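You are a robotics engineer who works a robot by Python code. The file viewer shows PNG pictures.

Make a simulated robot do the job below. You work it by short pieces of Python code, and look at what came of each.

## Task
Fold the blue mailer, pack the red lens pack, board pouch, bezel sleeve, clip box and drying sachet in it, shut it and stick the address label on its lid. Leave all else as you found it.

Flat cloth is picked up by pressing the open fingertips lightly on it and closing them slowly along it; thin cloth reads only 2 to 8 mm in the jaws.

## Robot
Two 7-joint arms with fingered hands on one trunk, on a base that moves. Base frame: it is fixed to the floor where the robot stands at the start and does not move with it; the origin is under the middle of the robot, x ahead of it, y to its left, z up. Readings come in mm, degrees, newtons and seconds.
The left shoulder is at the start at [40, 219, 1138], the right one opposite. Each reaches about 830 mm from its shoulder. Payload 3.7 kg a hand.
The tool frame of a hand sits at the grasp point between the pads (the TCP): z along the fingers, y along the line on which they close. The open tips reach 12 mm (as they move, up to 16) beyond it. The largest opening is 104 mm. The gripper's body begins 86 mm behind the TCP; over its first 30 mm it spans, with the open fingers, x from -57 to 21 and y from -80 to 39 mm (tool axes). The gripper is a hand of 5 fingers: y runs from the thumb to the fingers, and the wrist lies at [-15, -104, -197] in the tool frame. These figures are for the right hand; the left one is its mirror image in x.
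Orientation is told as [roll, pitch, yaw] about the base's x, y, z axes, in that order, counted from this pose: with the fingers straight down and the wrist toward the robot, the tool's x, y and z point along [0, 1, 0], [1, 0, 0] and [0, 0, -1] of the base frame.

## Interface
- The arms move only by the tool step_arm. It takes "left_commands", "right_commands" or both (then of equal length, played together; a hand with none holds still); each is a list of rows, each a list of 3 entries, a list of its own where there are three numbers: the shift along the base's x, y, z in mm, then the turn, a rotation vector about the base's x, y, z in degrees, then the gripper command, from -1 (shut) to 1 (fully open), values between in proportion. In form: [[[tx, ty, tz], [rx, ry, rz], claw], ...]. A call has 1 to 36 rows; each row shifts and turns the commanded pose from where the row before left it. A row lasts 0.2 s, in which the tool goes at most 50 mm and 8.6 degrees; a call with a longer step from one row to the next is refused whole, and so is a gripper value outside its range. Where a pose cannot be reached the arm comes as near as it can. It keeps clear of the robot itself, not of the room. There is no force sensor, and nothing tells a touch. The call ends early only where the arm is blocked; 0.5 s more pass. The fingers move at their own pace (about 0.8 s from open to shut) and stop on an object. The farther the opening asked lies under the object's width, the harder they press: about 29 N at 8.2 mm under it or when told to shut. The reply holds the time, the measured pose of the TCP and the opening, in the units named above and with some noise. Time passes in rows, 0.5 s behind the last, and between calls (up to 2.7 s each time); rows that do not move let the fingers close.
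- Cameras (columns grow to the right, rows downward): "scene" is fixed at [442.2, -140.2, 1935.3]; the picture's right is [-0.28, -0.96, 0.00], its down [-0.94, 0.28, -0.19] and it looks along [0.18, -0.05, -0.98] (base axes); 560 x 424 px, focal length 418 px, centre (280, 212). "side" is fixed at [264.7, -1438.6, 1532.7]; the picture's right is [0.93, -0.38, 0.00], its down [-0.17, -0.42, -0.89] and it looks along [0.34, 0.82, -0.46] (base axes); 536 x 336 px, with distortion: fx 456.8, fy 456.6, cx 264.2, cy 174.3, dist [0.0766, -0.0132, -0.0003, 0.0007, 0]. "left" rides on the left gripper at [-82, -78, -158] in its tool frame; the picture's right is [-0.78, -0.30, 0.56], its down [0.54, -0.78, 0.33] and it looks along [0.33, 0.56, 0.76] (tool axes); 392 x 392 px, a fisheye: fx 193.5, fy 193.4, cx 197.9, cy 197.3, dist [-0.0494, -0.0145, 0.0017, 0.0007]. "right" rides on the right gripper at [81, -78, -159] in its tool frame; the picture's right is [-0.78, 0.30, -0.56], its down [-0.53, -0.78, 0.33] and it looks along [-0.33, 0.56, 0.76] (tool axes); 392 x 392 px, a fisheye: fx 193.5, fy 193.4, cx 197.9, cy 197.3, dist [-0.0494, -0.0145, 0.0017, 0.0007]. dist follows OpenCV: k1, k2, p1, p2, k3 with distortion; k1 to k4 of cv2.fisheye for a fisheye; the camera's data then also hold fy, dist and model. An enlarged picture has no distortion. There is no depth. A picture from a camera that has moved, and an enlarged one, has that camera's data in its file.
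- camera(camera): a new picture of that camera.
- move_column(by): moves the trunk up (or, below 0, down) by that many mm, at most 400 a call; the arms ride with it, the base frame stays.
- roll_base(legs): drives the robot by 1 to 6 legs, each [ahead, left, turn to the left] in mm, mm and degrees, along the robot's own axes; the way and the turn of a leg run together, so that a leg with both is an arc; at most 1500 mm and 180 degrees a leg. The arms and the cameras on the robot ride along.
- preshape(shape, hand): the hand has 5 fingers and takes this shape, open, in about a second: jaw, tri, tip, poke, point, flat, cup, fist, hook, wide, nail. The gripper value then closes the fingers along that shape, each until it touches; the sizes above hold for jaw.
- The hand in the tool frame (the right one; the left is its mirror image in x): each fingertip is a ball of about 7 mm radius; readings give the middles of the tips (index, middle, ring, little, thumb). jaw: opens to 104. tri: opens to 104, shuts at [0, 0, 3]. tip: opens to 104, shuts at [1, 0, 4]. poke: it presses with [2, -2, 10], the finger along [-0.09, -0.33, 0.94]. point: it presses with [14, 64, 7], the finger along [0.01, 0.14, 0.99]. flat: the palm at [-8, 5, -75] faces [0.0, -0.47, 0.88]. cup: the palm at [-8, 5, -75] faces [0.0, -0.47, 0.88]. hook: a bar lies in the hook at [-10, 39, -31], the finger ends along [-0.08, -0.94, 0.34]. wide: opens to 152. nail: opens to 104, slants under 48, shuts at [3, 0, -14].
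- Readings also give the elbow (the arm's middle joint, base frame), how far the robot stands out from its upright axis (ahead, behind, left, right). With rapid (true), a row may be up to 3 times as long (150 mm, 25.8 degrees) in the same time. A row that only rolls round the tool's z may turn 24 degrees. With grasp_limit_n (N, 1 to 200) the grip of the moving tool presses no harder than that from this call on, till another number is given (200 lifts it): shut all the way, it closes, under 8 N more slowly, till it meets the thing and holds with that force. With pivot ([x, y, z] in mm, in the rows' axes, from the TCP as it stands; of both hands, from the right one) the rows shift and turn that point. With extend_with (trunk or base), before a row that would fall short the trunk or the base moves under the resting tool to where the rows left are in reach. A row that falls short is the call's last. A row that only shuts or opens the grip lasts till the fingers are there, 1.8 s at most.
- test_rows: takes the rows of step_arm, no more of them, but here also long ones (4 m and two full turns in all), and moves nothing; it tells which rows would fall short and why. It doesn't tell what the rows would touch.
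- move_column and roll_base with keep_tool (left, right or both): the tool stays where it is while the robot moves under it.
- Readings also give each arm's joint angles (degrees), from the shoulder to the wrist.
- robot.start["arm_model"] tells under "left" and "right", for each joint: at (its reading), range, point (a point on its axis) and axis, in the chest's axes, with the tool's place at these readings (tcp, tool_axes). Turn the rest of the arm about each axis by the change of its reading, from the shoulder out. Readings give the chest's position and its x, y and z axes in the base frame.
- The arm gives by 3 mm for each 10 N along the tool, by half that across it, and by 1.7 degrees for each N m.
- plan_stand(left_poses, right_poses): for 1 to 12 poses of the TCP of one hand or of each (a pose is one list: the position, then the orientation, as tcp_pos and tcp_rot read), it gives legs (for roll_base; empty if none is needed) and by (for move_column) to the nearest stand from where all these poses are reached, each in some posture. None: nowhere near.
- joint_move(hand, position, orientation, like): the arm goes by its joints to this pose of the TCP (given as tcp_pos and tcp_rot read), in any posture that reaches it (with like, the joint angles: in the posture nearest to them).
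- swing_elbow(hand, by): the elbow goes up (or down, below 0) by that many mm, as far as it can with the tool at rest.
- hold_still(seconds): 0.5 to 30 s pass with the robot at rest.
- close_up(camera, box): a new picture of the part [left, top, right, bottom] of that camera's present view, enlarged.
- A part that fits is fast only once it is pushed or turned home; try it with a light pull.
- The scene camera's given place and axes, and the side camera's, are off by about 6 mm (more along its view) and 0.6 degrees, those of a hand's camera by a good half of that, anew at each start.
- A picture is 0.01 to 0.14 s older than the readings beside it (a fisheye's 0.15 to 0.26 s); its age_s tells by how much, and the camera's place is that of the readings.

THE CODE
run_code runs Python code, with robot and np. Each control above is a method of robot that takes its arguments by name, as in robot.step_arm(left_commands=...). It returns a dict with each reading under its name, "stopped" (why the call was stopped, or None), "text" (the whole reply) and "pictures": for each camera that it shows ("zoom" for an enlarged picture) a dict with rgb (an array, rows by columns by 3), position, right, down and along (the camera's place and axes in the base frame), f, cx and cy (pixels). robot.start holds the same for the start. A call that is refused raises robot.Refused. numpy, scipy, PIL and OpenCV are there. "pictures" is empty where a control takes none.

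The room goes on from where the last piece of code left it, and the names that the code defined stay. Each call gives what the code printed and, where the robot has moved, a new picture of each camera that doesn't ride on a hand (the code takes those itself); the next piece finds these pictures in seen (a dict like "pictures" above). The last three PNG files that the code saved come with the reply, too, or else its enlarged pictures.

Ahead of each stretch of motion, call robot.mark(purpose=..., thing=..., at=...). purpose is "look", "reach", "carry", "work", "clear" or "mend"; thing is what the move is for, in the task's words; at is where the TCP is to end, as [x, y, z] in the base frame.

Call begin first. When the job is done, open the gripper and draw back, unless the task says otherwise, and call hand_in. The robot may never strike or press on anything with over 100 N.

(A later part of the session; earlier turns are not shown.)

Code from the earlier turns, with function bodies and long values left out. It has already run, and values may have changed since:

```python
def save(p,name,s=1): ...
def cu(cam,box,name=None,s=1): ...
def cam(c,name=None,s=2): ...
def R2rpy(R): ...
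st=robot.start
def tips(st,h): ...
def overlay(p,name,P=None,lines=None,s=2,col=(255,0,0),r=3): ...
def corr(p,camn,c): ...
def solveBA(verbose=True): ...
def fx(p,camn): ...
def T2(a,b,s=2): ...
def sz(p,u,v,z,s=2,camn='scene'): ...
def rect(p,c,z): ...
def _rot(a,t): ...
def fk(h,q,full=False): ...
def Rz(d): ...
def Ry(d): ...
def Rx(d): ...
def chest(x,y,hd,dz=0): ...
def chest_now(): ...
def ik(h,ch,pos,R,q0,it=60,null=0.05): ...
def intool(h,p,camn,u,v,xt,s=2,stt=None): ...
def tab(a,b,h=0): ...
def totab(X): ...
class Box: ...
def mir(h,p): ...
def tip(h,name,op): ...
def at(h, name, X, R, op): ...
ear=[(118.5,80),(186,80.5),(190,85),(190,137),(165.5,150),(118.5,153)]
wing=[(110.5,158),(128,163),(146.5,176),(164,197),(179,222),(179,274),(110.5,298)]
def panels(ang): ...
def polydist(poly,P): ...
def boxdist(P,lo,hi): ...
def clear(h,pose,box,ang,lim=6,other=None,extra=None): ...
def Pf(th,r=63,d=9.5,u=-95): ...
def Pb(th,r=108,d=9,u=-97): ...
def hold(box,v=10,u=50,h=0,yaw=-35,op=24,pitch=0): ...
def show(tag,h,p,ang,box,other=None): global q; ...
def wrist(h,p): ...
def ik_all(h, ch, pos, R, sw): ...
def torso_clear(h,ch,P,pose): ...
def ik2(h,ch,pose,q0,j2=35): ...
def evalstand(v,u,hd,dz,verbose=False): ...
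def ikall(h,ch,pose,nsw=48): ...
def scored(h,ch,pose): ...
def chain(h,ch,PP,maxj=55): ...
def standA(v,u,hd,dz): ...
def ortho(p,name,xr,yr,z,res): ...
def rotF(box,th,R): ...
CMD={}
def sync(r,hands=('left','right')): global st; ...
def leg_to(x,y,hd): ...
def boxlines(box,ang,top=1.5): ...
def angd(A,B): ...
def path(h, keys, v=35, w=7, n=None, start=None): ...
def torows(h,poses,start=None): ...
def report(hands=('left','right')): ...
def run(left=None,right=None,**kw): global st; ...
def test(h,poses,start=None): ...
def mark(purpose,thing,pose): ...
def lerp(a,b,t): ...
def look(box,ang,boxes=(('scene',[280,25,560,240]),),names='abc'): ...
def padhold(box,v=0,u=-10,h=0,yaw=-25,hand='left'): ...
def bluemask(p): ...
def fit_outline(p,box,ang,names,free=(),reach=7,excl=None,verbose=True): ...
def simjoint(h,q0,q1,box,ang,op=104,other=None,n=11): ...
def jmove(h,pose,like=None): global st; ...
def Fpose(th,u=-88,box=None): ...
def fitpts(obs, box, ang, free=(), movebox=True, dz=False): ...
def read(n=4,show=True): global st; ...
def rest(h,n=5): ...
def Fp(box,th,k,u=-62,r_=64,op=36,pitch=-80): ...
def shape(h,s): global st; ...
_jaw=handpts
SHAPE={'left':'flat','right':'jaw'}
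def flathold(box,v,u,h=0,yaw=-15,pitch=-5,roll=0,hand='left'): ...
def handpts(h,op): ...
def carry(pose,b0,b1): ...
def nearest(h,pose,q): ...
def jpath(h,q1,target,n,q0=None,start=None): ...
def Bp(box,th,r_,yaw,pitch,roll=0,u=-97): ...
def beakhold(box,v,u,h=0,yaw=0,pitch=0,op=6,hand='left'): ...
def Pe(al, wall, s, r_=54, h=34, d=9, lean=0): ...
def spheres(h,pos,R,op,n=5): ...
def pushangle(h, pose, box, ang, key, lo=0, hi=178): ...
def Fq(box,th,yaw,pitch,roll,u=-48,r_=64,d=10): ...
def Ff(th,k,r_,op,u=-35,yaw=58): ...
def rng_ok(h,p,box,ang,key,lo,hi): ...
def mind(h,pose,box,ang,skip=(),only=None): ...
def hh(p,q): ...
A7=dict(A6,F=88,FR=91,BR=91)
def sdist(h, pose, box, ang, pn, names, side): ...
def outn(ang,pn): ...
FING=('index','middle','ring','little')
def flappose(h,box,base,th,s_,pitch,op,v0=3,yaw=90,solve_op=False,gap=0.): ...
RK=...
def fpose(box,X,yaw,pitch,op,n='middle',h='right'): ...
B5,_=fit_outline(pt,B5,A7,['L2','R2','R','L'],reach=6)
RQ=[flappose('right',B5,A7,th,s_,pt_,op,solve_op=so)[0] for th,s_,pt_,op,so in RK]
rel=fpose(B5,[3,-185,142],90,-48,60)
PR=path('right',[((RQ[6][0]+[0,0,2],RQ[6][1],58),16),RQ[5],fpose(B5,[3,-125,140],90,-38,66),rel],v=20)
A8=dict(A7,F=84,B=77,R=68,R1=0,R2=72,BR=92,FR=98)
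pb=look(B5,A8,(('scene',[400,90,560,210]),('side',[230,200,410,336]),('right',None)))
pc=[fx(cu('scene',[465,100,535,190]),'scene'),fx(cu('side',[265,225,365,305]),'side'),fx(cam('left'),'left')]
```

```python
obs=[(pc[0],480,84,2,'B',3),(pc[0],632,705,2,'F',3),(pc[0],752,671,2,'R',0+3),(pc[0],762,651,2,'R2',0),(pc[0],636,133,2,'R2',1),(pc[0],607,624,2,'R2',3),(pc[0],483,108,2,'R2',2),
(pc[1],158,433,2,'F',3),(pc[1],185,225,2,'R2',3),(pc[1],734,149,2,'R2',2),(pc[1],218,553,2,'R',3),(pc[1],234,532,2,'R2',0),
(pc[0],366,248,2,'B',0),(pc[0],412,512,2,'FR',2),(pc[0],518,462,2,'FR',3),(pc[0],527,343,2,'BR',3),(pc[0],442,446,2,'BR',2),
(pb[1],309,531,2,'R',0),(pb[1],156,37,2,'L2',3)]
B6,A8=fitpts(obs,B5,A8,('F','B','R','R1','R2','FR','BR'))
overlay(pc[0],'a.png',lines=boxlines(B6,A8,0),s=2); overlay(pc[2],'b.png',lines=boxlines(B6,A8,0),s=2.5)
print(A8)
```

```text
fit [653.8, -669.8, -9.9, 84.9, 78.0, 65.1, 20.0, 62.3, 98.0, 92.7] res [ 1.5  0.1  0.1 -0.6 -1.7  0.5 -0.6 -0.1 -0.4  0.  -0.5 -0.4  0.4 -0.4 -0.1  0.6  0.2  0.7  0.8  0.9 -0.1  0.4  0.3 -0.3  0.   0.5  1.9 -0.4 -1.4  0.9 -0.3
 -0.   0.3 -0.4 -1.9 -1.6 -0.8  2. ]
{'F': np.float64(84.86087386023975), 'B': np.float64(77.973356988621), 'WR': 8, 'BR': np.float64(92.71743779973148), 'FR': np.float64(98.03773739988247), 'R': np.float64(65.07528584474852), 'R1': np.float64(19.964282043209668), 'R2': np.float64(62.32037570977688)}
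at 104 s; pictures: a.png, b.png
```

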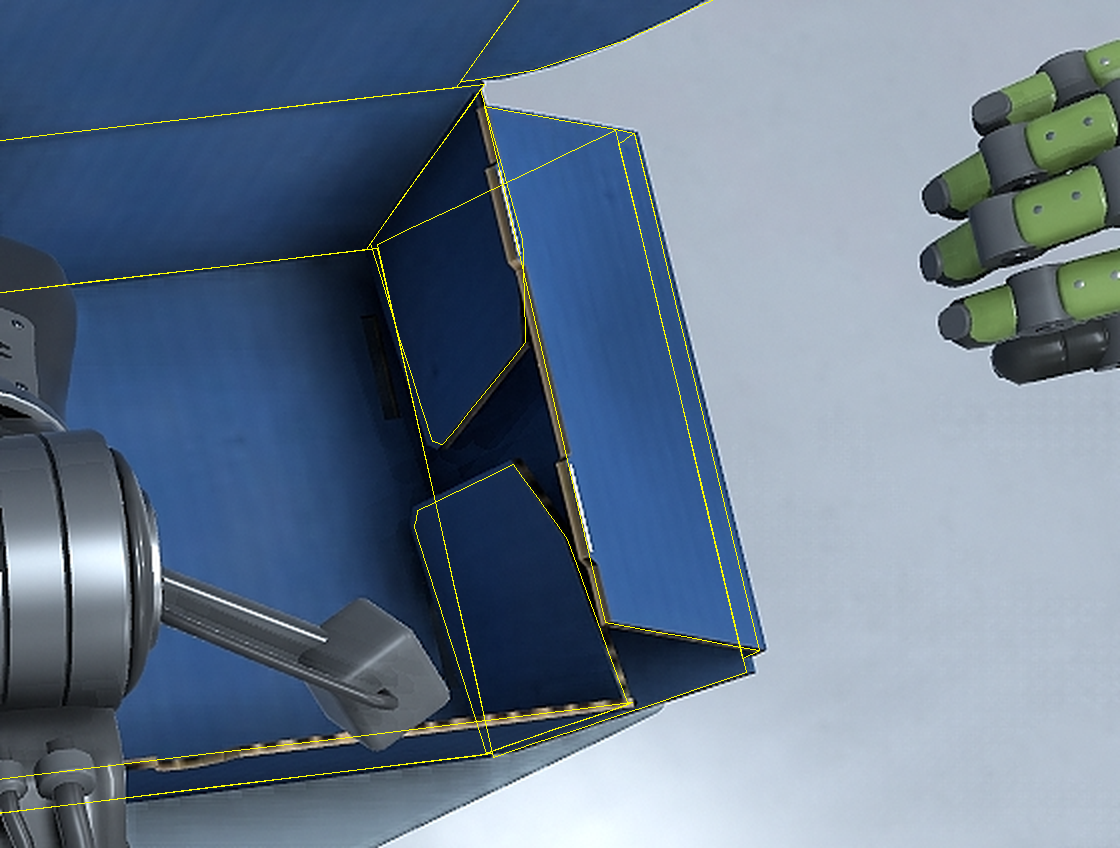

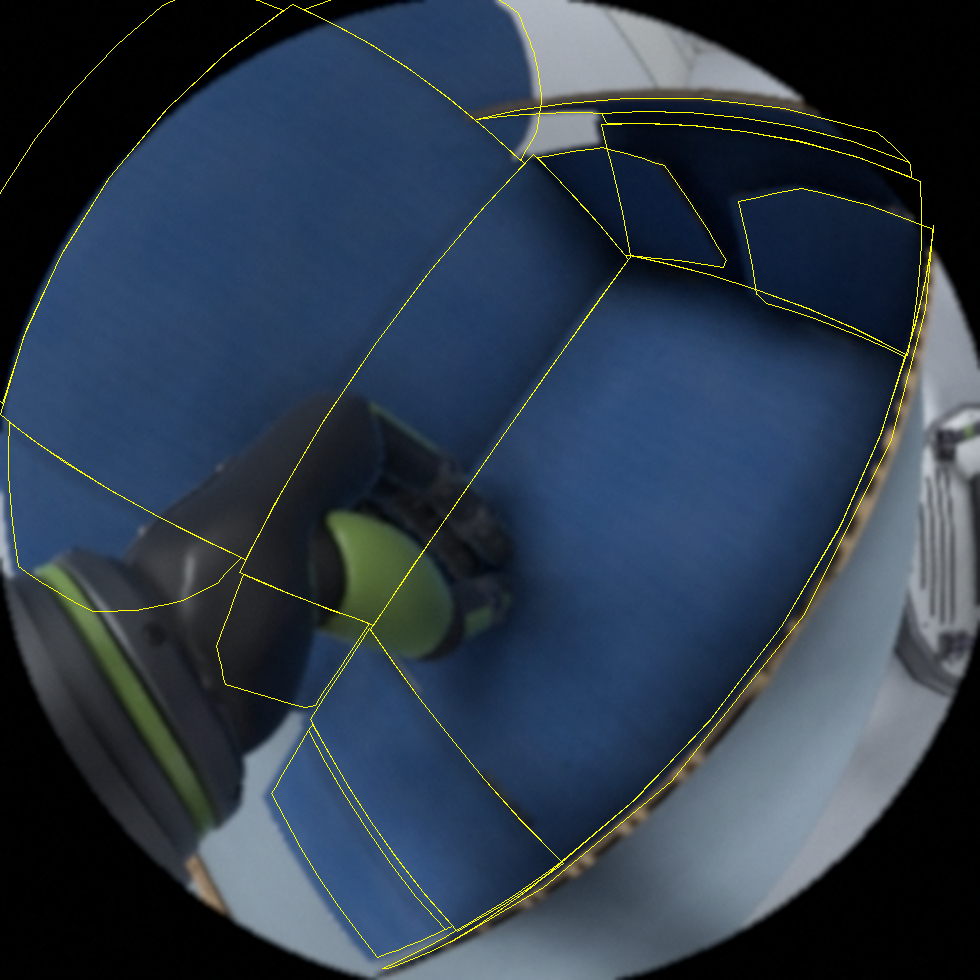

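```python
LH=CMD['left']
for b in (78,84,88,92): print(b,mind('left',(LH[0]+[0,0,9],LH[1],LH[2]),B6,dict(A8,B=b),only=('B','lid','tuck')))
print('B push')
for yaw in (90,100,110,120):
  for pitch in (-35,-48,-60,-70):
    p=at('right','index',B6.w(Pb(90,66,u=-103)),B6.R(yaw,pitch),0)
    print(yaw,pitch,clear('right',p,B6,dict(A8,B=90),lim=4,other=LH),wrist('right',p))
print('F push')
for yaw in (30,45,60,70):
  for pitch in (-35,-48,-60,-70):
    p=at('right','middle',B6.w(Pf(91,62,u=-90)),B6.R(yaw,pitch),0)
    print(yaw,pitch,clear('right',p,B6,dict(A8,F=91),lim=4,other=LH),wrist('right',p))
```

```text
78 (np.float64(13.411904563135597), 'B:ring')
84 (np.float64(8.16905561880564), 'B:ring')
88 (np.float64(4.553497538141578), 'B:ring')
92 (np.float64(0.48346794046821273), 'lid:palm2')
B push
90 -35 ['B:index -3', 'lid:index -5', 'BR:index 3', 'WR:index -7', 'R2:index -3'] [ 705.9 -992.9 1016.4]
90 -48 ['B:index -3', 'lid:index -3', 'BR:index -0', 'WR:index -6', 'R:thumb -0', 'R1:thumb 2', 'R2:index -3'] [  702.8 -1010.    967.4]
90 -60 ['B:index -4', 'lid:index -2', 'BR:index -3', 'WR:index -5', 'R:thumb -1', 'R1:thumb 3', 'R2:index -4'] [  701.8 -1015.9   919.8]
90 -70 ['B:index -4', 'lid:index -0', 'BR:index -4', 'WR:index -4', 'R:thumb -1', 'R2:index -4'] [  702.3 -1013.2   879.8]
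100 -35 ['B:index -2', 'lid:index -3', 'BR:index 3', 'WR:index -4', 'R2:index -0'] [ 742.  -992.3 1016.4]
100 -48 ['B:index -2', 'lid:index -1', 'BR:index 1', 'WR:index -2', 'R2:index 1'] [  742.  -1009.7   967.4]
100 -60 ['B:index -1', 'lid:index 0', 'BR:index -1', 'WR:index -0', 'R2:index 2'] [  742.  -1015.7   919.8]
100 -70 ['B:index -1', 'lid:index 2', 'BR:index -1', 'WR:index 1', 'R2:index 2'] [  742.  -1012.9   879.8]
110 -35 ['B:index -1', 'lid:index -1', 'BR:index 4', 'WR:index -1', 'R2:index 3'] [ 777.5 -985.5 1016.4]
110 -48 ['B:index 0', 'lid:index 0', 'BR:index 2', 'WR:index 0'] [  780.5 -1002.6   967.4]
110 -60 ['B:index 0', 'lid:index 2', 'BR:index 1', 'WR:index 2'] [  781.5 -1008.5   919.8]
110 -70 ['B:index 0', 'lid:index 3', 'BR:index 2'] [  781.1 -1005.8   879.8]
120 -35 ['B:index 0', 'lid:index 0', 'WR:index 0'] [ 811.2 -972.6 1016.4]
120 -48 ['B:indexN 0', 'lid:index 2', 'BR:index 4', 'WR:index 2'] [ 817.2 -989.   967.4]
120 -60 ['B:indexN -0', 'lid:index 3', 'BR:index 4'] [ 819.2 -994.5  919.8]
120 -70 ['B:indexN -1', 'BR:index 4'] [ 818.3 -992.   879.8]
F push
30 -35 ['F:ring -7', 'FR:little -7', 'R2:ring -2'] [ 361.8 -818.3 1012.5]
30 -48 ['F:ring -5', 'FR:little -4'] [ 345.4 -824.3  963.6]
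30 -60 ['F:ring -5', 'FR:little -2'] [ 339.9 -826.3  915.9]
30 -70 ['F:ring -4', 'FR:littleN -1'] [ 342.4 -825.4  876. ]
45 -35 ['F:ring -8', 'FR:little -7', 'R2:little -9'] [ 387.6 -865.5 1012.5]
45 -48 ['F:ring -9', 'FR:little -8', 'R2:little -4'] [ 373.4 -875.5  963.6]
45 -60 ['F:ring -8', 'FR:little -6', 'R2:little 0'] [ 368.5 -878.9  915.9]
45 -70 ['F:ring -8', 'FR:little -5', 'R2:little 4'] [ 370.8 -877.4  876. ]
60 -35 ['F:ring -5', 'FR:little -3', 'R2:ring -10'] [ 424.8 -904.4 1012.5]
60 -48 ['F:ring -6', 'FR:little -6', 'R2:little -9'] [ 413.6 -917.8  963.6]
60 -60 ['F:ring -8', 'FR:little -8', 'R2:little -10'] [ 409.8 -922.4  915.9]
60 -70 ['F:ring -9', 'FR:little -8', 'R1:little 3', 'R2:little -8'] [ 411.6 -920.3  876. ]
70 -35 ['F:ring -4', 'FR:little 0', 'R2:little -10'] [ 454.7 -924.5 1012.5]
70 -48 ['F:ring -4', 'FR:little -4', 'R2:little -10'] [ 446.  -939.6  963.6]
70 -60 ['F:ring -6', 'FR:little -7', 'R2:little -9'] [ 443.  -944.7  915.9]
70 -70 ['F:ring -7', 'FR:little -9', 'R1:little 3', 'R2:little -9'] [ 444.4 -942.3  876. ]
at 104 s; pictures: none, as the robot has not moved
```

```python
def touch(h,name,X,R,op,box,ang,pn,dirn,gap=0.,skip=()):
    # slide the hand along dirn (box frame) until it just touches the panels pn
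    f=lambda d: at(h,name,box.w(np.array(X,float)+d*np.array(dirn,float)),R,op)
    ds=np.arange(-25,15,0.25)
    for d in ds:
        if mind(h,f(d),box,ang,only=pn,skip=skip)[0]<gap: return f(d)
RB=B6.R(112,-55); RF=B6.R(50,-55)
b1=touch('right','index',Pb(90,64,u=-102),RB,0,B6,dict(A8,B=90),('B','lid','WR'),(-1,0,0))
b0=at('right','index',B6.w(Pb(76,64,u=-106,d=12)),RB,0)
bv=fpose(B6,[128,-200,70],106,-54,0,'index')
bv0=fpose(B6,[70,-212,108],98,-50,25,'index')
f1=touch('right','ring',Pf(91,62,u=-72),RF,0,B6,dict(A8,F=91),('F',),(1,0,0))
f0=at('right','ring',B6.w(Pf(82,62,u=-76,d=14)),RF,0)
fv=fpose(B6,[-118,-140,66],58,-55,0,'ring')
fv0=fpose(B6,[-60,-200,72],74,-55,0,'ring')
bw=fpose(B6,[112,-190,66],104,-55,0,'index')
bw1=fpose(B6,[50,-208,68],94,-55,0,'index')
P1=path('right',[bv0,bv,b0,(b1,7)],v=38)
P2=path('right',[(b0,14),bw,bw1,fv0,fv,f0,(f1,6)],v=42,start=b1)
A9=dict(A8,B=83.5)
for p in P1: print(B6.l(p[0]).round(),clear('right',p,B6,A8,lim=5,other=LH))
print()
for p in P2: print(B6.l(p[0]).round(),clear('right',p,B6,A9,lim=5,other=LH))
test('right',P1+P2)
sc,ch_=chain('right',chest_now(),[CMD['right'],bv0,bv,b1,bw,bw1,fv0,fv,f1]); print(sc); 
for q,e,m in ch_: print(q.round(),e.round(),round(m))
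```

```text
[  30. -226.  110.] []
[  64. -228.  100.] []
[ 100. -221.   87.] []
[ 133. -209.   70.] []
[ 132. -188.   62.] []
[ 122. -142.   57.] []
[ 113. -111.   54.] ['B:index 4', 'BR:index 4', 'WR:index 5']
[ 108. -108.   54.] ['B:index -1', 'lid:index 1', 'BR:index -1', 'WR:index -0']
[ 101. -106.   56.] ['B:index -8', 'lid:index -5', 'BR:index -6', 'WR:index -7']
[  94. -107.   59.] ['B:index -4', 'lid:middle -4', 'BR:index -5', 'WR:index -11']

[ 109. -107.   55.] []
[ 114. -119.   55.] []
[ 119. -164.   59.] []
[ 119. -196.   63.] []
[  89. -208.   64.] []
[  48. -216.   65.] []
[   9. -218.   65.] []
[ -30. -213.   65.] []
[ -66. -205.   65.] []
[ -94. -193.   65.] []
[-120. -171.   64.] []
[-140. -141.   61.] []
[-141. -105.   57.] []
[-126.  -67.   52.] ['F:littleN 3']
[-119.  -60.   52.] ['F:little -3']
[-116.  -58.   54.] ['F:little -6']
every row is in reach
right fingertips at the last pose, as now bent (base frame): [[544.0, -687.0, 933.0], [555.0, -700.0, 933.0], [564.0, -714.0, 936.0], [567.0, -731.0, 944.0], [515.0, -719.0, 873.0]]
4.419860234033863
[ 51.  66. -72. 131.  -3.  -4.  70.] [  547. -1388.  1048.] 13
[ 59.  64. -78. 107.   1.  24.  69.] [  561. -1376.  1057.] 37
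[ 44.  46. -51.  79. -26.  51.  84.] [  572. -1308.   978.] 64
[ 54.  32. -64.  70. -22.  49.  80.] [  603. -1228.   977.] 55
[ 40.  46. -50.  84. -26.  46.  84.] [  563. -1311.   967.] 60
[ 28.  56. -49. 109. -17.  21.  74.] [  521. -1368.   974.] 35
[ 13.  46. -63. 139. -46. -33.  74.] [  470. -1345.   909.] 5
[  39.   18. -100.  130.  -55.  -84.   78.] [  540. -1170.   893.] 4
[  54.    4. -105.  113.  -41.  -96.   90.] [  570. -1075.   944.] 19
at 104 s; pictures: scene, side
```

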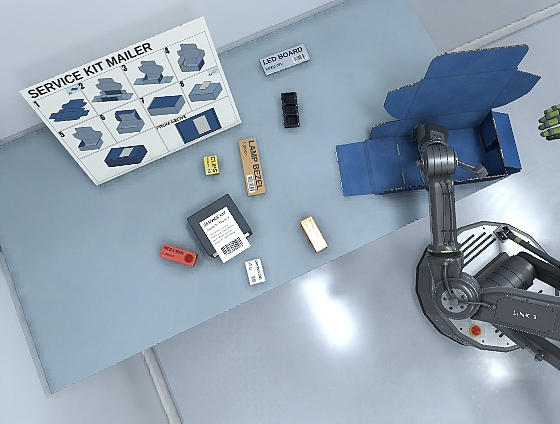

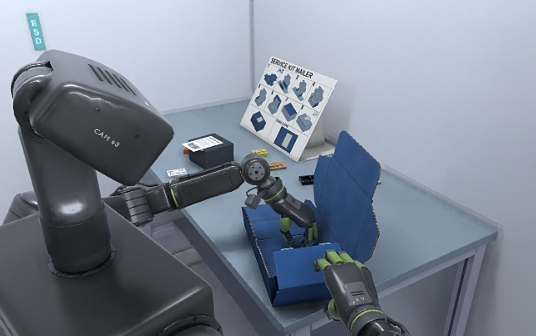

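```python
chn=chest_now()
for yaw in (40,50,60,70):
  for pitch in (-15,-30,-45,-60):
   for u in (-70,-45):
    R=B6.R(yaw,pitch); p=touch('right','ring',Pf(91,62,u=u)+[-8,0,0],R,0,B6,dict(A8,F=91),('F',),(1,0,0))
    if p is None: continue
    Q,EL,m=scored('right',chn,p)
    if len(m): print(yaw,pitch,u,clear('right',p,B6,dict(A8,F=91),lim=4,other=LH),round(m.max()),Q[m.argmax()].round())
```

```text
40 -15 -70 ['F:littleN -0', 'OTHER palm1-cam 28'] 17 [  88.   -6. -100.  109.   35.  -98.  107.]
40 -15 -45 ['F:littleN -0', 'OTHER middle-cam 9'] 15 [ 81.  -8. -95. 103.  29. -99.  99.]
40 -30 -70 ['F:littleN -0'] 15 [ 32.  -8. -73. 112. -33. -98.  56.]
40 -30 -45 ['F:littleN -0', 'OTHER middle-cam 28'] 14 [  44.   -9.  -79.  106.  -23. -101.   67.]
40 -45 -70 ['F:littleN -0'] 20 [ 34.  -3. -84. 110. -46. -94.  68.]
40 -45 -45 ['F:littleN -0'] 17 [ 41.  -6. -87. 104. -40. -95.  73.]
40 -60 -70 ['F:littleN -0'] 23 [ 33.  -0. -90. 104. -63. -88.  78.]
40 -60 -45 ['F:littleN -0'] 19 [ 33.  -4. -89.  99. -62. -86.  79.]
50 -15 -70 ['F:little -0'] 22 [ 83.  -1. -97. 114.  30. -93.  97.]
50 -15 -45 ['F:little -0', 'OTHER middle-cam 12'] 20 [ 77.  -3. -92. 108.  25. -94.  89.]
50 -30 -70 ['F:littleN -0'] 21 [ 39.  -1. -76. 118. -21. -94.  59.]
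50 -30 -45 ['F:littleN -0'] 20 [ 45.  -3. -79. 112. -17. -93.  65.]
50 -45 -70 ['F:littleN -0'] 27 [ 35.   4. -84. 116. -40. -85.  67.]
50 -45 -45 ['F:littleN -0'] 24 [ 48.   1. -92. 111. -32. -90.  78.]
50 -60 -70 ['F:littleN -0'] 28 [ 40.   6. -96. 110. -57. -84.  83.]
50 -60 -45 ['F:littleN -0'] 26 [ 35.   3. -89. 105. -59. -77.  81.]
60 -15 -70 ['F:little -0'] 27 [ 85.   4. -99. 117.  29. -83.  92.]
60 -15 -45 ['F:little -0', 'OTHER middle-cam 16'] 25 [ 72.   2. -88. 112.  23. -87.  78.]
60 -30 -70 ['F:littleN -0'] 22 [  90.    2. -113.  122.   10.  -86.  109.]
60 -30 -45 ['F:littleN -0'] 27 [ 65.   4. -93. 117.  -1. -86.  81.]
60 -45 -70 ['F:littleN -0'] 23 [  74.    5. -114.  121.  -18.  -92.  102.]
60 -45 -45 ['F:littleN -0'] 28 [  62.    6. -102.  116.  -23.  -85.   90.]
60 -60 -70 ['F:littleN -0'] 29 [  54.   11. -107.  115.  -50.  -83.   94.]
60 -60 -45 ['F:littleN -0'] 33 [ 36.  10. -89. 110. -56. -66.  83.]
70 -15 -70 ['F:little -0'] 24 [ 105.    3. -115.  120.   33.  -61.  104.]
70 -15 -45 ['F:little -0', 'OTHER middle-cam 20'] 30 [ 74.   7. -89. 114.  27. -77.  71.]
70 -30 -70 ['F:little -0'] 19 [ 103.    1. -124.  125.    8.  -72.  121.]
70 -30 -45 ['F:little -0'] 25 [  97.    2. -118.  119.    9.  -70.  112.]
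70 -45 -70 ['F:little -0'] 20 [  88.    5. -125.  124.  -17.  -83.  117.]
70 -45 -45 ['F:little -0'] 25 [  83.    6. -119.  119.  -18.  -79.  110.]
70 -60 -70 ['F:little -0'] 26 [  68.   13. -119.  118.  -46.  -81.  108.]
70 -60 -45 ['F:little -0'] 31 [  62.   12. -112.  113.  -47.  -74.  104.]
at 104 s; pictures: none, as the robot has not moved
```

```python
RF=B6.R(56,-55)
f1=touch('right','ring',Pf(91,62,u=-58)+[-8,0,0],RF,0,B6,dict(A8,F=91),('F',),(1,0,0))
f0=(f1[0]+B6.w(-17,-3,0)-B6.w(0,0,0),RF,0)
fv=fpose(B6,[-128,-140,66],62,-55,0,'ring')
fv0=fpose(B6,[-70,-205,70],76,-55,0,'ring')
P2=path('right',[(b0,14),bw,bw1,fv0,fv,f0,(f1,6)],v=42,start=b1)
print([clear('right',p,B6,A9,lim=4,other=LH) for p in P2])
mark('mend','back wall of the mailer',b1)
ok=run(right=P1)
print(np.array(st['right_tcp_pos'])-b1[0])
pb=look(B6,dict(A8,B=90),(('scene',[400,60,560,210]),('side',[230,120,440,336])))
```

```text
[[], [], [], [], [], [], [], [], [], [], [], [], [], [], [], ['F:littleN 0'], ['F:little -4'], ['F:little -6']]
clock 106.3 rows 10
left tcp [684.3, -628.8, 864.2] off [1.  0.5 9.8] rot off 0.6 open 7.1 q [55, 36, -48, 84, 74, -70, -24]
right tcp [729.2, -789.5, 910.4] off [1.1 1.5 0.4] rot off 0.2 open 0.1 q [64, 35, -83, 71, -1, 46, 68]
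right joints allow a turn about the tool's z of: [220.0, -360.0]
[1.1 1.5 0.4]
at 107 s; pictures: scene, side, a.png, b.png
```

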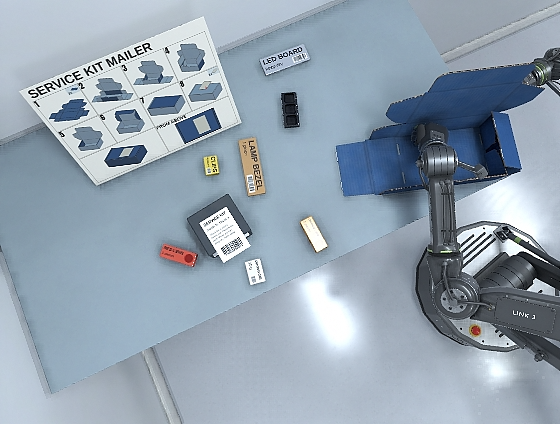

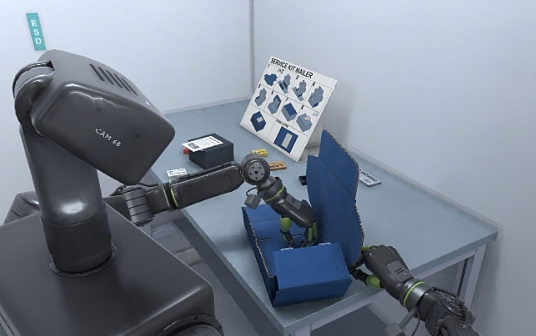

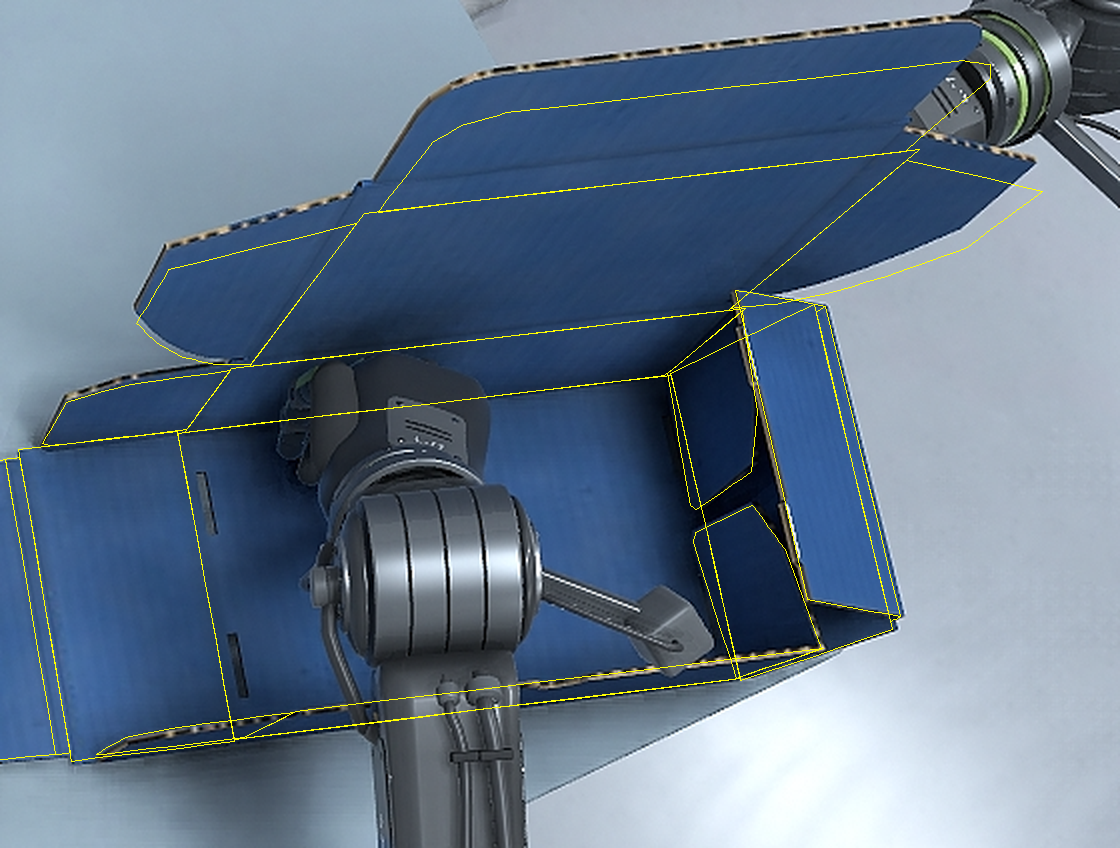

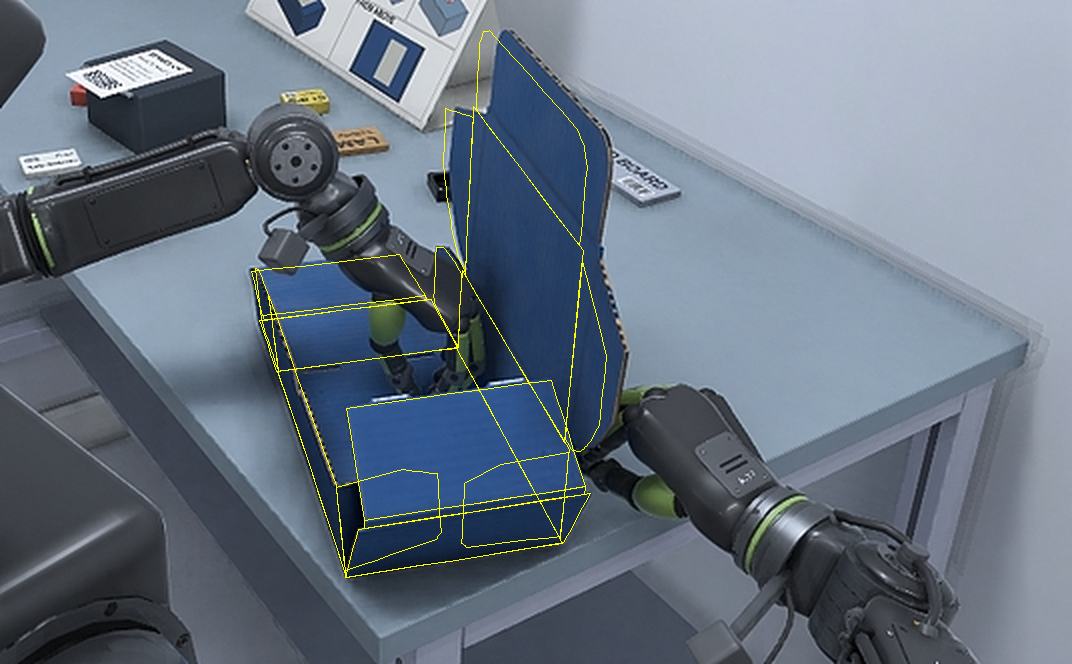

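```python
mark('mend','front wall of the mailer',f1)
ok=run(right=P2)
pb=look(B6,dict(A8,B=83.5,F=91),(('scene',[400,60,560,210]),('side',[230,120,440,336]),('left',None)))
```

```text
clock 113.6 rows 18
left tcp [683.9, -628.5, 864.2] off [0.6 0.8 9.8] rot off 0.8 open 7.1 q [55, 36, -48, 84, 74, -70, -25]
right tcp [529.3, -695.0, 905.4] off [0.2 0.4 0.4] rot off 0.2 open 0.1 q [17, 5, -72, 114, -57, -57, 64]
right joints allow a turn about the tool's z of: [30.0, -140.0]
at 115 s; pictures: scene, side, a.png, b.png, c.png
```

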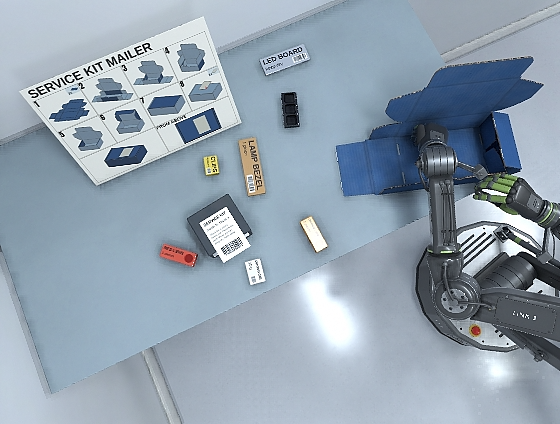

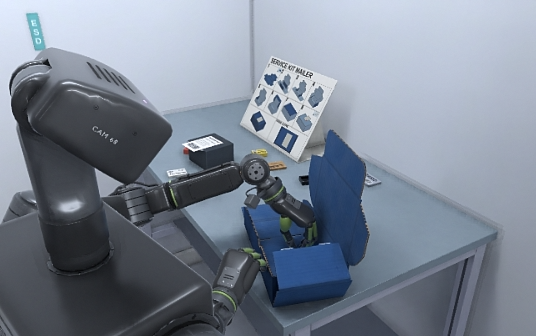

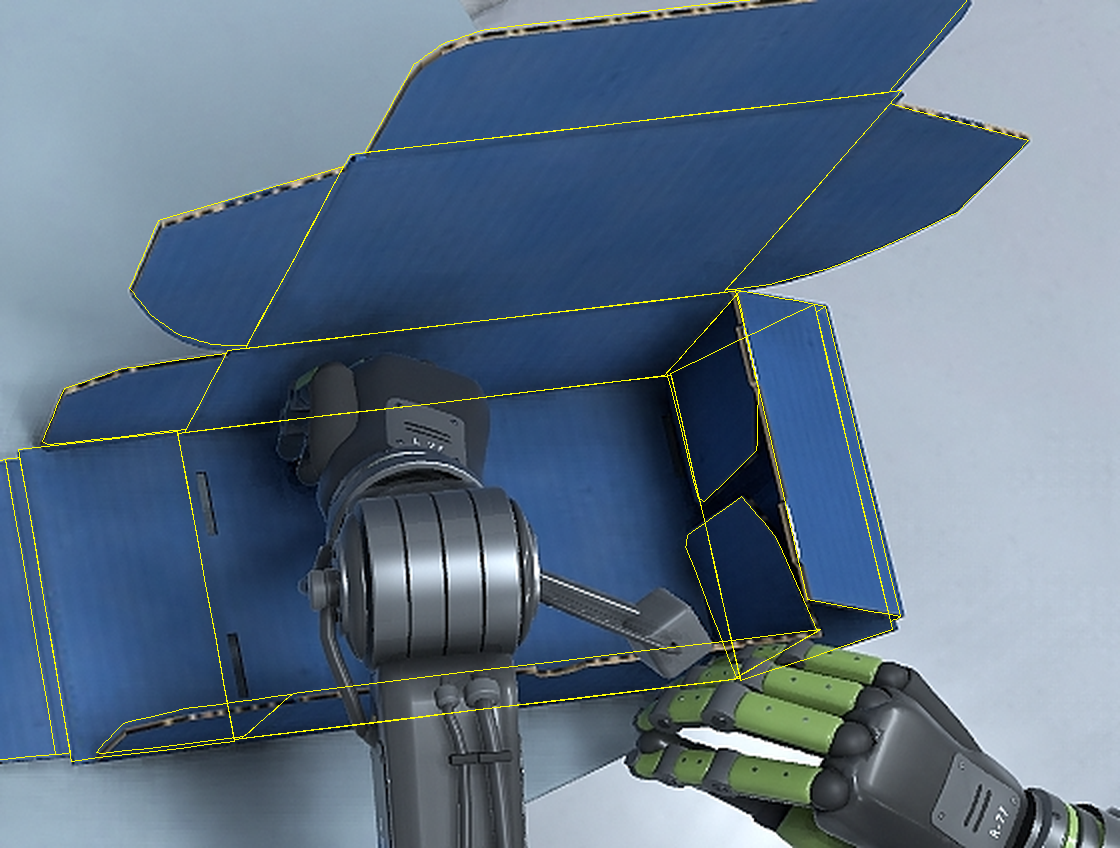

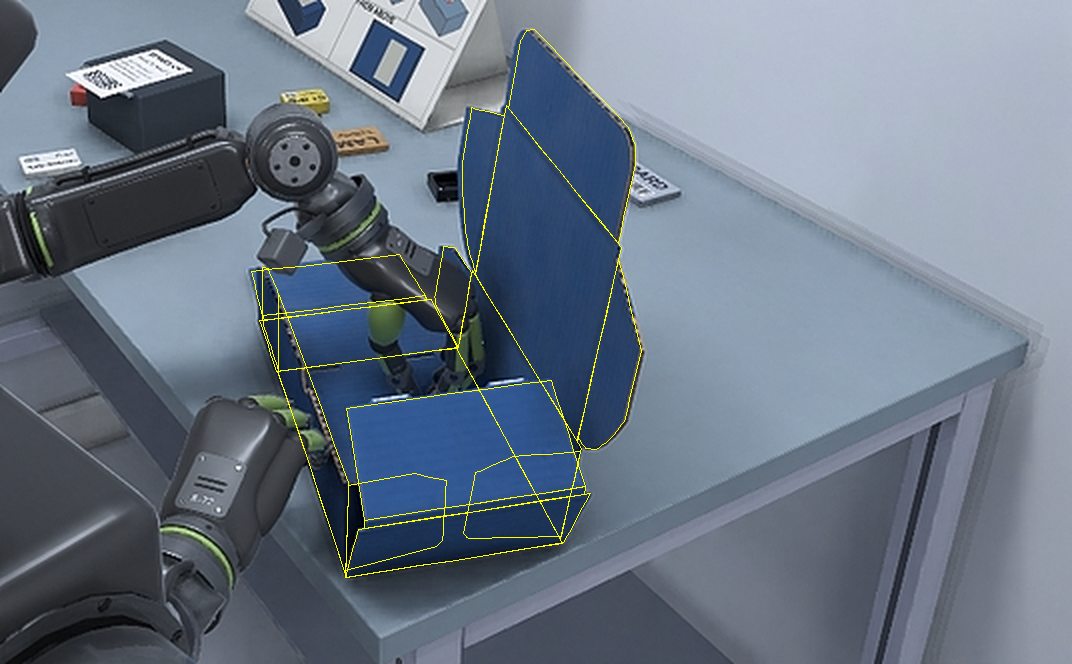

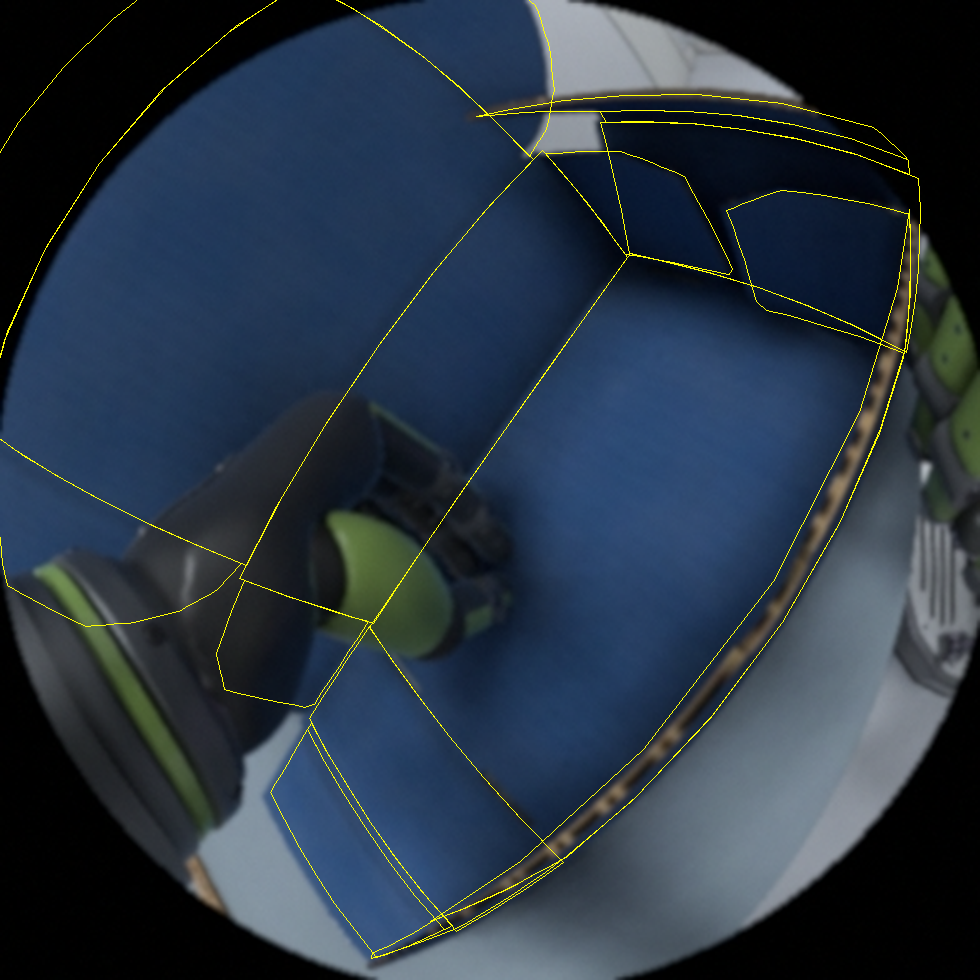

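```python
print(RK)
for p in RQ:
    q=p[0] if isinstance(p[0],tuple) else p
    print(B5.l(q[0]).round(1),R2rpy(q[1]).round(),round(q[2],1))
print(FING, SHAPE)
for op in (0,10,20,40,60,80,104): print(op,{n:tip('right',n,op).round(1).tolist() for n in ('index','middle','ring','little','thumb')})
print(_jaw('right',20))
```

```text
[((0, 0, 0), 56, -78, 90, 0), ((20, 9, 8), 56, -70, 90, 0), ((45, 14, 13), 56, -58, 90, 0), ((70, 16, 15), 55, -45, 86, 0), ((90, 18, 16), 54, -34, 80, 0), ((90, 33, 28), 54, -27, 76, 0), ((90, 48, 42), 53, -17, 60, 1), ((90, 64, 55), 51, -6, 55, 1), ((90, 78, 67), 50, 0, 40, 1), ((90, 88, 78), 49, 1, 22, 1), ((90, 93, 87), 48, 1, 12, 1)]
[  -8.  -277.6  -73.1] [  0. -78.  81.] 90
[  -8.  -274.7    5.6] [  0. -70.  81.] 90
[  -8.  -239.3   67.9] [  0. -58.  81.] 90
[  -8.  -188.   102.8] [  0. -45.  81.] 86
[  -8.  -140.2  111.7] [ -0. -34.  81.] 80
[  -8.  -117.9  101.5] [ -0. -27.  81.] 76
[ -8.  -98.3  84.8] [ -0. -17.  81.] 56.3
[ -8.  -99.2  63.2] [ 0. -6. 81.] 50.7
[  -8.  -105.9   46. ] [ 0.  0. 81.] 39.6
[  -8.  -112.6   35.6] [-0.  1. 81.] 22.3
[  -8.  -118.3   32.3] [-0.  1. 81.] 10.5
('index', 'middle', 'ring', 'little') {'left': 'jaw', 'right': 'jaw'}
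0 {'index': [6.0, 7.0, 4.0], 'middle': [-11.0, 7.0, 4.0], 'ring': [-27.0, 8.0, 0.0], 'little': [-42.0, 10.0, -12.0], 'thumb': [0.0, -8.0, 3.0]}
10 {'index': [6.0, 12.0, 3.9], 'middle': [-11.0, 12.0, 4.0], 'ring': [-27.1, 12.9, 0.0], 'little': [-42.1, 14.5, -12.7], 'thumb': [0.0, -12.9, 2.9]}
20 {'index': [6.0, 16.9, 3.8], 'middle': [-11.0, 16.9, 4.0], 'ring': [-27.2, 17.8, 0.1], 'little': [-42.2, 19.0, -13.3], 'thumb': [0.0, -17.8, 2.8]}
40 {'index': [6.0, 26.8, 3.6], 'middle': [-11.0, 26.8, 4.0], 'ring': [-27.4, 27.6, 0.2], 'little': [-42.4, 28.1, -14.7], 'thumb': [0.0, -27.5, 2.6]}
60 {'index': [6.0, 36.7, 3.4], 'middle': [-11.0, 36.7, 4.0], 'ring': [-27.6, 37.4, 0.3], 'little': [-42.6, 37.1, -16.0], 'thumb': [0.0, -37.2, 2.4]}
80 {'index': [6.0, 46.6, 3.2], 'middle': [-11.0, 46.6, 4.0], 'ring': [-27.8, 47.2, 0.4], 'little': [-42.8, 46.2, -17.4], 'thumb': [0.0, -47.0, 2.2]}
104 {'index': [6.0, 58.5, 3.0], 'middle': [-11.0, 58.5, 4.0], 'ring': [-28.0, 59.0, 0.5], 'little': [-43.0, 57.0, -19.0], 'thumb': [0.0, -58.7, 2.0]}
{'index': [(array([ 12.,  26., -79.]), 11), (array([ 12. ,  21.7, -36.4]), 9.5), (array([  9. ,  18.5, -12.4]), 8), (array([ 6. , 16.9,  3.8]), 7.3)], 'middle': [(array([ -8.,  32., -86.]), 11), (array([-11. ,  40.8, -36.5]), 9.5), (array([-11. ,  30.6,  -9. ]), 8), (array([-11. ,  16.9,   4. ]), 7.3)], 'ring': [(array([-27.,  28., -84.]), 11), (array([-29.6,  34.6, -39.7]), 9.5), (array([-28.3,  27.4, -13.6]), 8), (array([-27.2,  17.8,   0.1]), 7.3)], 'little': [(array([-45.,  21., -80.]), 11), (array([-45.6,  20.3, -47.1]), 9.5), (array([-44.4,  19.7, -28.5]), 8), (array([-42.2,  19. , -13.3]), 7.3)], 'thumb': [(array([  3., -30., -90.]), 19), (array([  2. , -26. , -51.2]), 14), (array([  0. , -21.7, -18.9]), 10.5), (array([  0. , -17.8,   2.8]), 8)],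 'palm1': [(array([  8.,  22., -86.]), 15), (array([   0.,  -42., -118.]), 22)], 'palm2': [(array([-42.,  18., -86.]), 15), (array([ -32.,  -42., -118.]), 22)], 'palm3': [(array([-16.,  24., -90.]), 15), (array([ -16.,  -42., -118.]), 22)], 'wrist': [(array([ -15.,  -72., -155.]), 38), (array([ -15., -104., -197.]), 48)], 'cam': [(array([  15.,  -85., -165.]), 8), (array([  70.,  -82., -165.]), 9), (array([  88.,  -82., -168.]), 21)]}
at 115 s; pictures: none, as the robot has not moved
```

```python
A9=dict(A8,B=83.3,F=91)
RK2=[((65,20,62),54,-36,80,1,3),((77,22,64),54,-30,78,1,0),((88,28,70),54,-19,60,1,0),((90,38,80),53,-10,55,1,0),((90,47,89),52,-4,48,1,0),((90,56,96),51,0,38,1,0),((90,68,97),50,1,26,1,0),((90,80,96),49,1,14,1,0)]
RQ2=[]
for th,s_,pit,op,so,gap in RK2:
    try: p,an=flappose('right',B6,A9,th,s_,pit,op,solve_op=so,gap=gap)
    except Exception as e: print('fail',th,e); p,an=flappose('right',B6,A9,th,s_,pit,op)
    RQ2.append((p,an)); print(th,B6.l(p[0]).round(1),round(p[2],1),'thumb',B6.l(p[0]+p[1]@tip('right','thumb',p[2])).round(),clear('right',p,B6,an,lim=3,other=LH))
```

```text
fail (65, 20, 62) f(a) and f(b) must have different signs
(65, 20, 62) [  -8.  -156.1   90.3] 80 thumb [  -8. -193.   61.] ['R2:middleN 0']
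fail (77, 22, 64) f(a) and f(b) must have different signs
(77, 22, 64) [  -8.  -131.2   87.2] 78 thumb [  -8. -170.   62.] ['R2:middleN 0']
(88, 28, 70) [  -8.  -101.2   78.7] 56.1 thumb [  -8. -134.   65.] ['R:thumb 0', 'R1:thumb 2', 'R2:middleN 0']
(90, 38, 80) [ -8.  -99.4  63.2] 51.4 thumb [  -8. -131.   55.] ['R:thumb -0', 'R1:thumb 2', 'R2:middle -0']
(90, 47, 89) [  -8.  -102.9   52. ] 42.9 thumb [  -8. -131.   47.] ['R:thumb -0', 'R1:thumb 0', 'R2:middle -0']
(90, 56, 96) [  -8.  -107.9   43.5] 33.2 thumb [  -8. -132.   41.] ['R:thumb 0', 'R1:thumb 0', 'R2:middle -0']
(90, 68, 97) [  -8.  -112.3   37.4] 22.9 thumb [  -8. -131.   35.] ['R:thumb -0', 'R1:thumb 1', 'R2:middle 0']
(90, 80, 96) [  -8.  -116.7   33.7] 13.9 thumb [  -8. -131.   31.] ['FR:index -2', 'R:thumb -0', 'R1:thumb 3', 'R2:middle 0']
at 115 s; pictures: none, as the robot has not moved
```

```python
RK2=[((65,20,62),52,-42,58,1,4),((77,22,64),52,-33,56,1,0),((88,28,70),53,-22,56,1,0)]+RK2[3:]
RQ2=[]
for th,s_,pit,op,so,gap in RK2:
    try: p,an=flappose('right',B6,A9,th,s_,pit,op,solve_op=so,gap=gap)
    except Exception as e: print('fail',th,e); p,an=flappose('right',B6,A9,th,s_,pit,op)
    RQ2.append((p,an)); print(th,B6.l(p[0]).round(1),round(p[2],1),'thumb',B6.l(p[0]+p[1]@tip('right','thumb',p[2])).round(),clear('right',p,B6,an,lim=3,other=LH))
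def sh(box,p,d,op=None): return (p[0]+box.w(*d)-box.w(0,0,0),p[1],p[2] if op is None else op)
f2=sh(B6,f1,(3,0,0))
k0=RQ2[0][0]
ap1=sh(B6,k0,(0,-22,10),k0[2]+22)
ap0=(B6.w(-60,-212,102),B6.R(80,-48),70)
fo=(B6.w(-135,-135,72),B6.R(62,-53),20)
P3=path('right',[(f2,4),(f0,14),fo,ap0,ap1,(k0,14)],v=42)
for p in P3: print(B6.l(p[0]).round(),round(p[2]),clear('right',p,B6,A9,lim=5,other=LH))
P4=path('right',[(RQ2[1][0],14),(RQ2[2][0],14),(RQ2[3][0],9)],start=k0)
test('right',P3+P4+[q[0] for q in RQ2[4:]])
```

```text
(65, 20, 62) [  -8.  -145.1   94.4] 52.6 thumb [  -8. -168.   70.] ['R2:middleN -0']
(77, 22, 64) [  -8.  -121.7   91.7] 52.7 thumb [  -8. -149.   71.] ['R:thumb 0', 'R1:thumb 0', 'R2:middleN 0']
(88, 28, 70) [  -8.  -101.8   76.7] 56.2 thumb [  -8. -134.   61.] ['R:thumb -0', 'R2:middleN -0']
(90, 38, 80) [ -8.  -99.4  63.2] 51.4 thumb [  -8. -131.   55.] ['R:thumb -0', 'R1:thumb 2', 'R2:middle -0']
(90, 47, 89) [  -8.  -102.9   52. ] 42.9 thumb [  -8. -131.   47.] ['R:thumb -0', 'R1:thumb 0', 'R2:middle -0']
(90, 56, 96) [  -8.  -107.9   43.5] 33.2 thumb [  -8. -132.   41.] ['R:thumb 0', 'R1:thumb 0', 'R2:middle -0']
(90, 68, 97) [  -8.  -112.3   37.4] 22.9 thumb [  -8. -131.   35.] ['R:thumb -0', 'R1:thumb 1', 'R2:middle 0']
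(90, 80, 96) [  -8.  -116.7   33.7] 13.9 thumb [  -8. -131.   31.] ['FR:index -2', 'R:thumb -0', 'R1:thumb 3', 'R2:middle 0']
[-116.  -47.   54.] 0 ['F:littleN -2']
[-131.  -49.   54.] 0 []
[-139.  -64.   57.] 3 []
[-138. -112.   66.] 13 []
[-130. -151.   77.] 27 []
[-104. -188.   90.] 48 []
[ -71. -211.  100.] 67 []
[ -39. -201.  103.] 72 []
[  -9. -170.  104.] 75 []
[  -7. -155.  102.] 69 []
[  -8. -145.   94.] 53 ['R:thumb 4', 'R1:thumb 4', 'R2:middleN 0']
right hand would fall short: row 6, 7 (row 6: joint 4 at its end (1 is at the shoulder); short by 13.0 mm and 2.0 degrees; another posture of the arm reaches the last pose; with extend_with the robot looks for a place from which the rows are in reach)
right fingertips at the last pose, as now bent (base frame): [[618.0, -785.0, 883.0], [637.0, -780.0, 880.0], [652.0, -785.0, 885.0], [669.0, -784.0, 897.0], [627.0, -776.0, 885.0]]
at 115 s; pictures: scene, side
```

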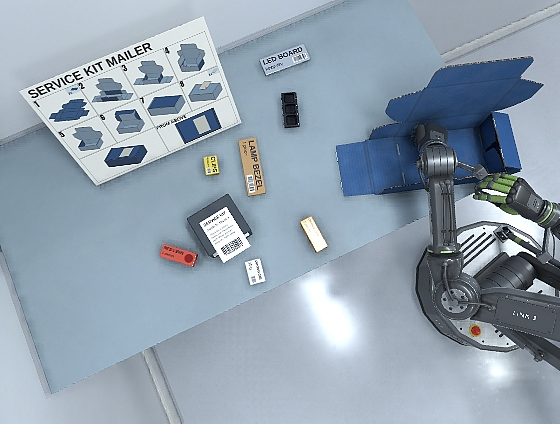

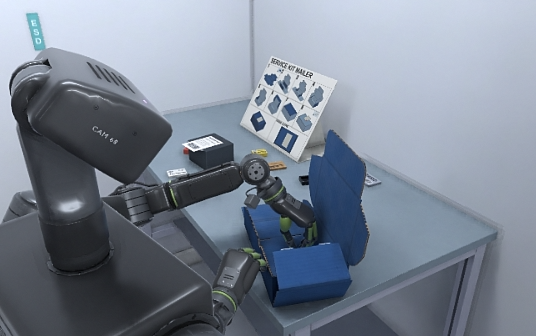

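```python
RK2=[((65,20,62),50,-54,62,1,4),((77,22,64),51,-43,58,1,0),((88,28,70),53,-25,56,1,0)]+RK2[3:]
RQ2=[]
for th,s_,pit,op,so,gap in RK2:
    p,an=flappose('right',B6,A9,th,s_,pit,op,solve_op=so,gap=gap)
    RQ2.append((p,an)); print(th,B6.l(p[0]).round(1),round(p[2],1),'thumb',B6.l(p[0]+p[1]@tip('right','thumb',p[2])).round(),clear('right',p,B6,an,lim=3,other=LH))
k0=RQ2[0][0]
ap1=sh(B6,k0,(-6,-30,0),k0[2]+20)
ap0=(B6.w(-70,-198,64),B6.R(80,-55),50)
fo=(B6.w(-128,-140,56),B6.R(64,-55),10)
P3=path('right',[(f2,4),(f0,14),fo,ap0,ap1,(k0,14)],v=42)
for p in P3: print(B6.l(p[0]).round(),round(p[2]),clear('right',p,B6,A9,lim=5,other=LH))
P4=path('right',[(RQ2[1][0],14),(RQ2[2][0],14),(RQ2[3][0],9)],start=k0)
test('right',P3+P4+[q[0] for q in RQ2[4:]])
```

```text
(65, 20, 62) [  -8.  -143.2   84.7] 58.4 thumb [  -8. -163.   54.] ['R2:middleN -0']
(77, 22, 64) [  -8.  -120.9   83.9] 57.1 thumb [  -8. -145.   58.] ['R:thumb -0', 'R2:middleN -0']
(88, 28, 70) [  -8.  -101.9   74.6] 57.6 thumb [  -8. -134.   57.] ['R:thumb 0', 'R2:middle -0']
(90, 38, 80) [ -8.  -99.4  63.2] 51.4 thumb [  -8. -131.   55.] ['R:thumb -0', 'R1:thumb 2', 'R2:middle -0']
(90, 47, 89) [  -8.  -102.9   52. ] 42.9 thumb [  -8. -131.   47.] ['R:thumb -0', 'R1:thumb 0', 'R2:middle -0']
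(90, 56, 96) [  -8.  -107.9   43.5] 33.2 thumb [  -8. -132.   41.] ['R:thumb 0', 'R1:thumb 0', 'R2:middle -0']
(90, 68, 97) [  -8.  -112.3   37.4] 22.9 thumb [  -8. -131.   35.] ['R:thumb -0', 'R1:thumb 1', 'R2:middle 0']
(90, 80, 96) [  -8.  -116.7   33.7] 13.9 thumb [  -8. -131.   31.] ['FR:index -2', 'R:thumb -0', 'R1:thumb 3', 'R2:middle 0']
[-116.  -47.   54.] 0 ['F:littleN -2']
[-129.  -49.   54.] 0 []
[-137.  -56.   54.] 0 []
[-134.  -96.   55.] 4 []
[-128. -139.   56.] 10 []
[-114. -170.   58.] 21 []
[ -88. -194.   61.] 38 []
[ -61. -196.   67.] 56 []
[ -23. -180.   82.] 75 []
[ -11. -167.   85.] 78 []
[  -8. -156.   85.] 73 []
[  -8. -143.   85.] 58 ['R:thumb 4', 'R2:middleN 0']
every row is in reach
right fingertips at the last pose, as now bent (base frame): [[618.0, -785.0, 883.0], [637.0, -780.0, 880.0], [653.0, -785.0, 885.0], [669.0, -784.0, 897.0], [628.0, -776.0, 886.0]]
at 115 s; pictures: scene, side
```

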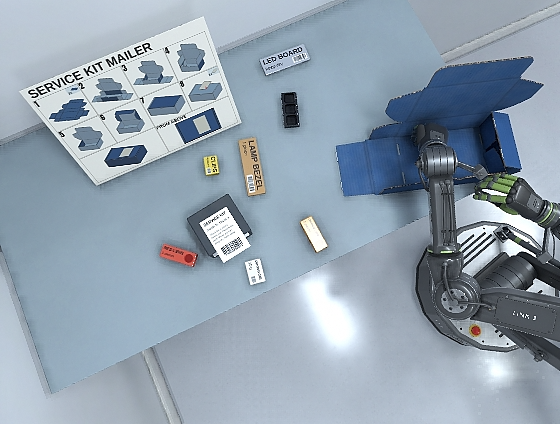

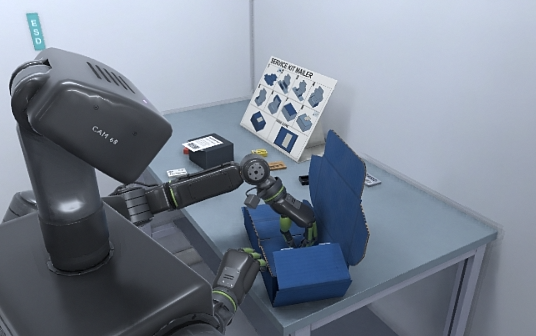

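```python
P3=[(p[0],p[1],p[2]) for p in P3]; P3[-1]=(k0[0],k0[1],58.)
K=[(RQ2[1][0][0],RQ2[1][0][1],58.),(RQ2[2][0][0],RQ2[2][0][1],58.)]
P4=path('right',[(K[0],14),(K[1],14)],start=P3[-1])
P4+=path('right',[(RQ2[3][0],8,9)],start=K[1],n=2)
print([round(p[2],1) for p in P4])
mark('work','right side wall of the mailer',RQ2[-1][0])
ok=run(right=P3+P4)
pb=look(B6,RQ2[3][1],(('scene',[420,80,560,200]),('side',[230,200,410,336]),('left',None)))
```

```text
[58.0, 58.0, 58.0, 58.0, 58.0, 54.7, 51.4]
clock 119.4 rows 19
left tcp [684.1, -628.6, 864.2] off [0.8 0.7 9.8] rot off 0.7 open 7.1 q [55, 36, -48, 84, 74, -70, -25]
right tcp [629.2, -765.7, 915.3] off [0.4 0.7 1.2] rot off 0.4 open 44.1 q [120, 15, -136, 108, 37, -11, 85]
right joints allow a turn about the tool's z of: [170.0, -170.0]
at 119 s; pictures: scene, side, a.png, b.png, c.png
```

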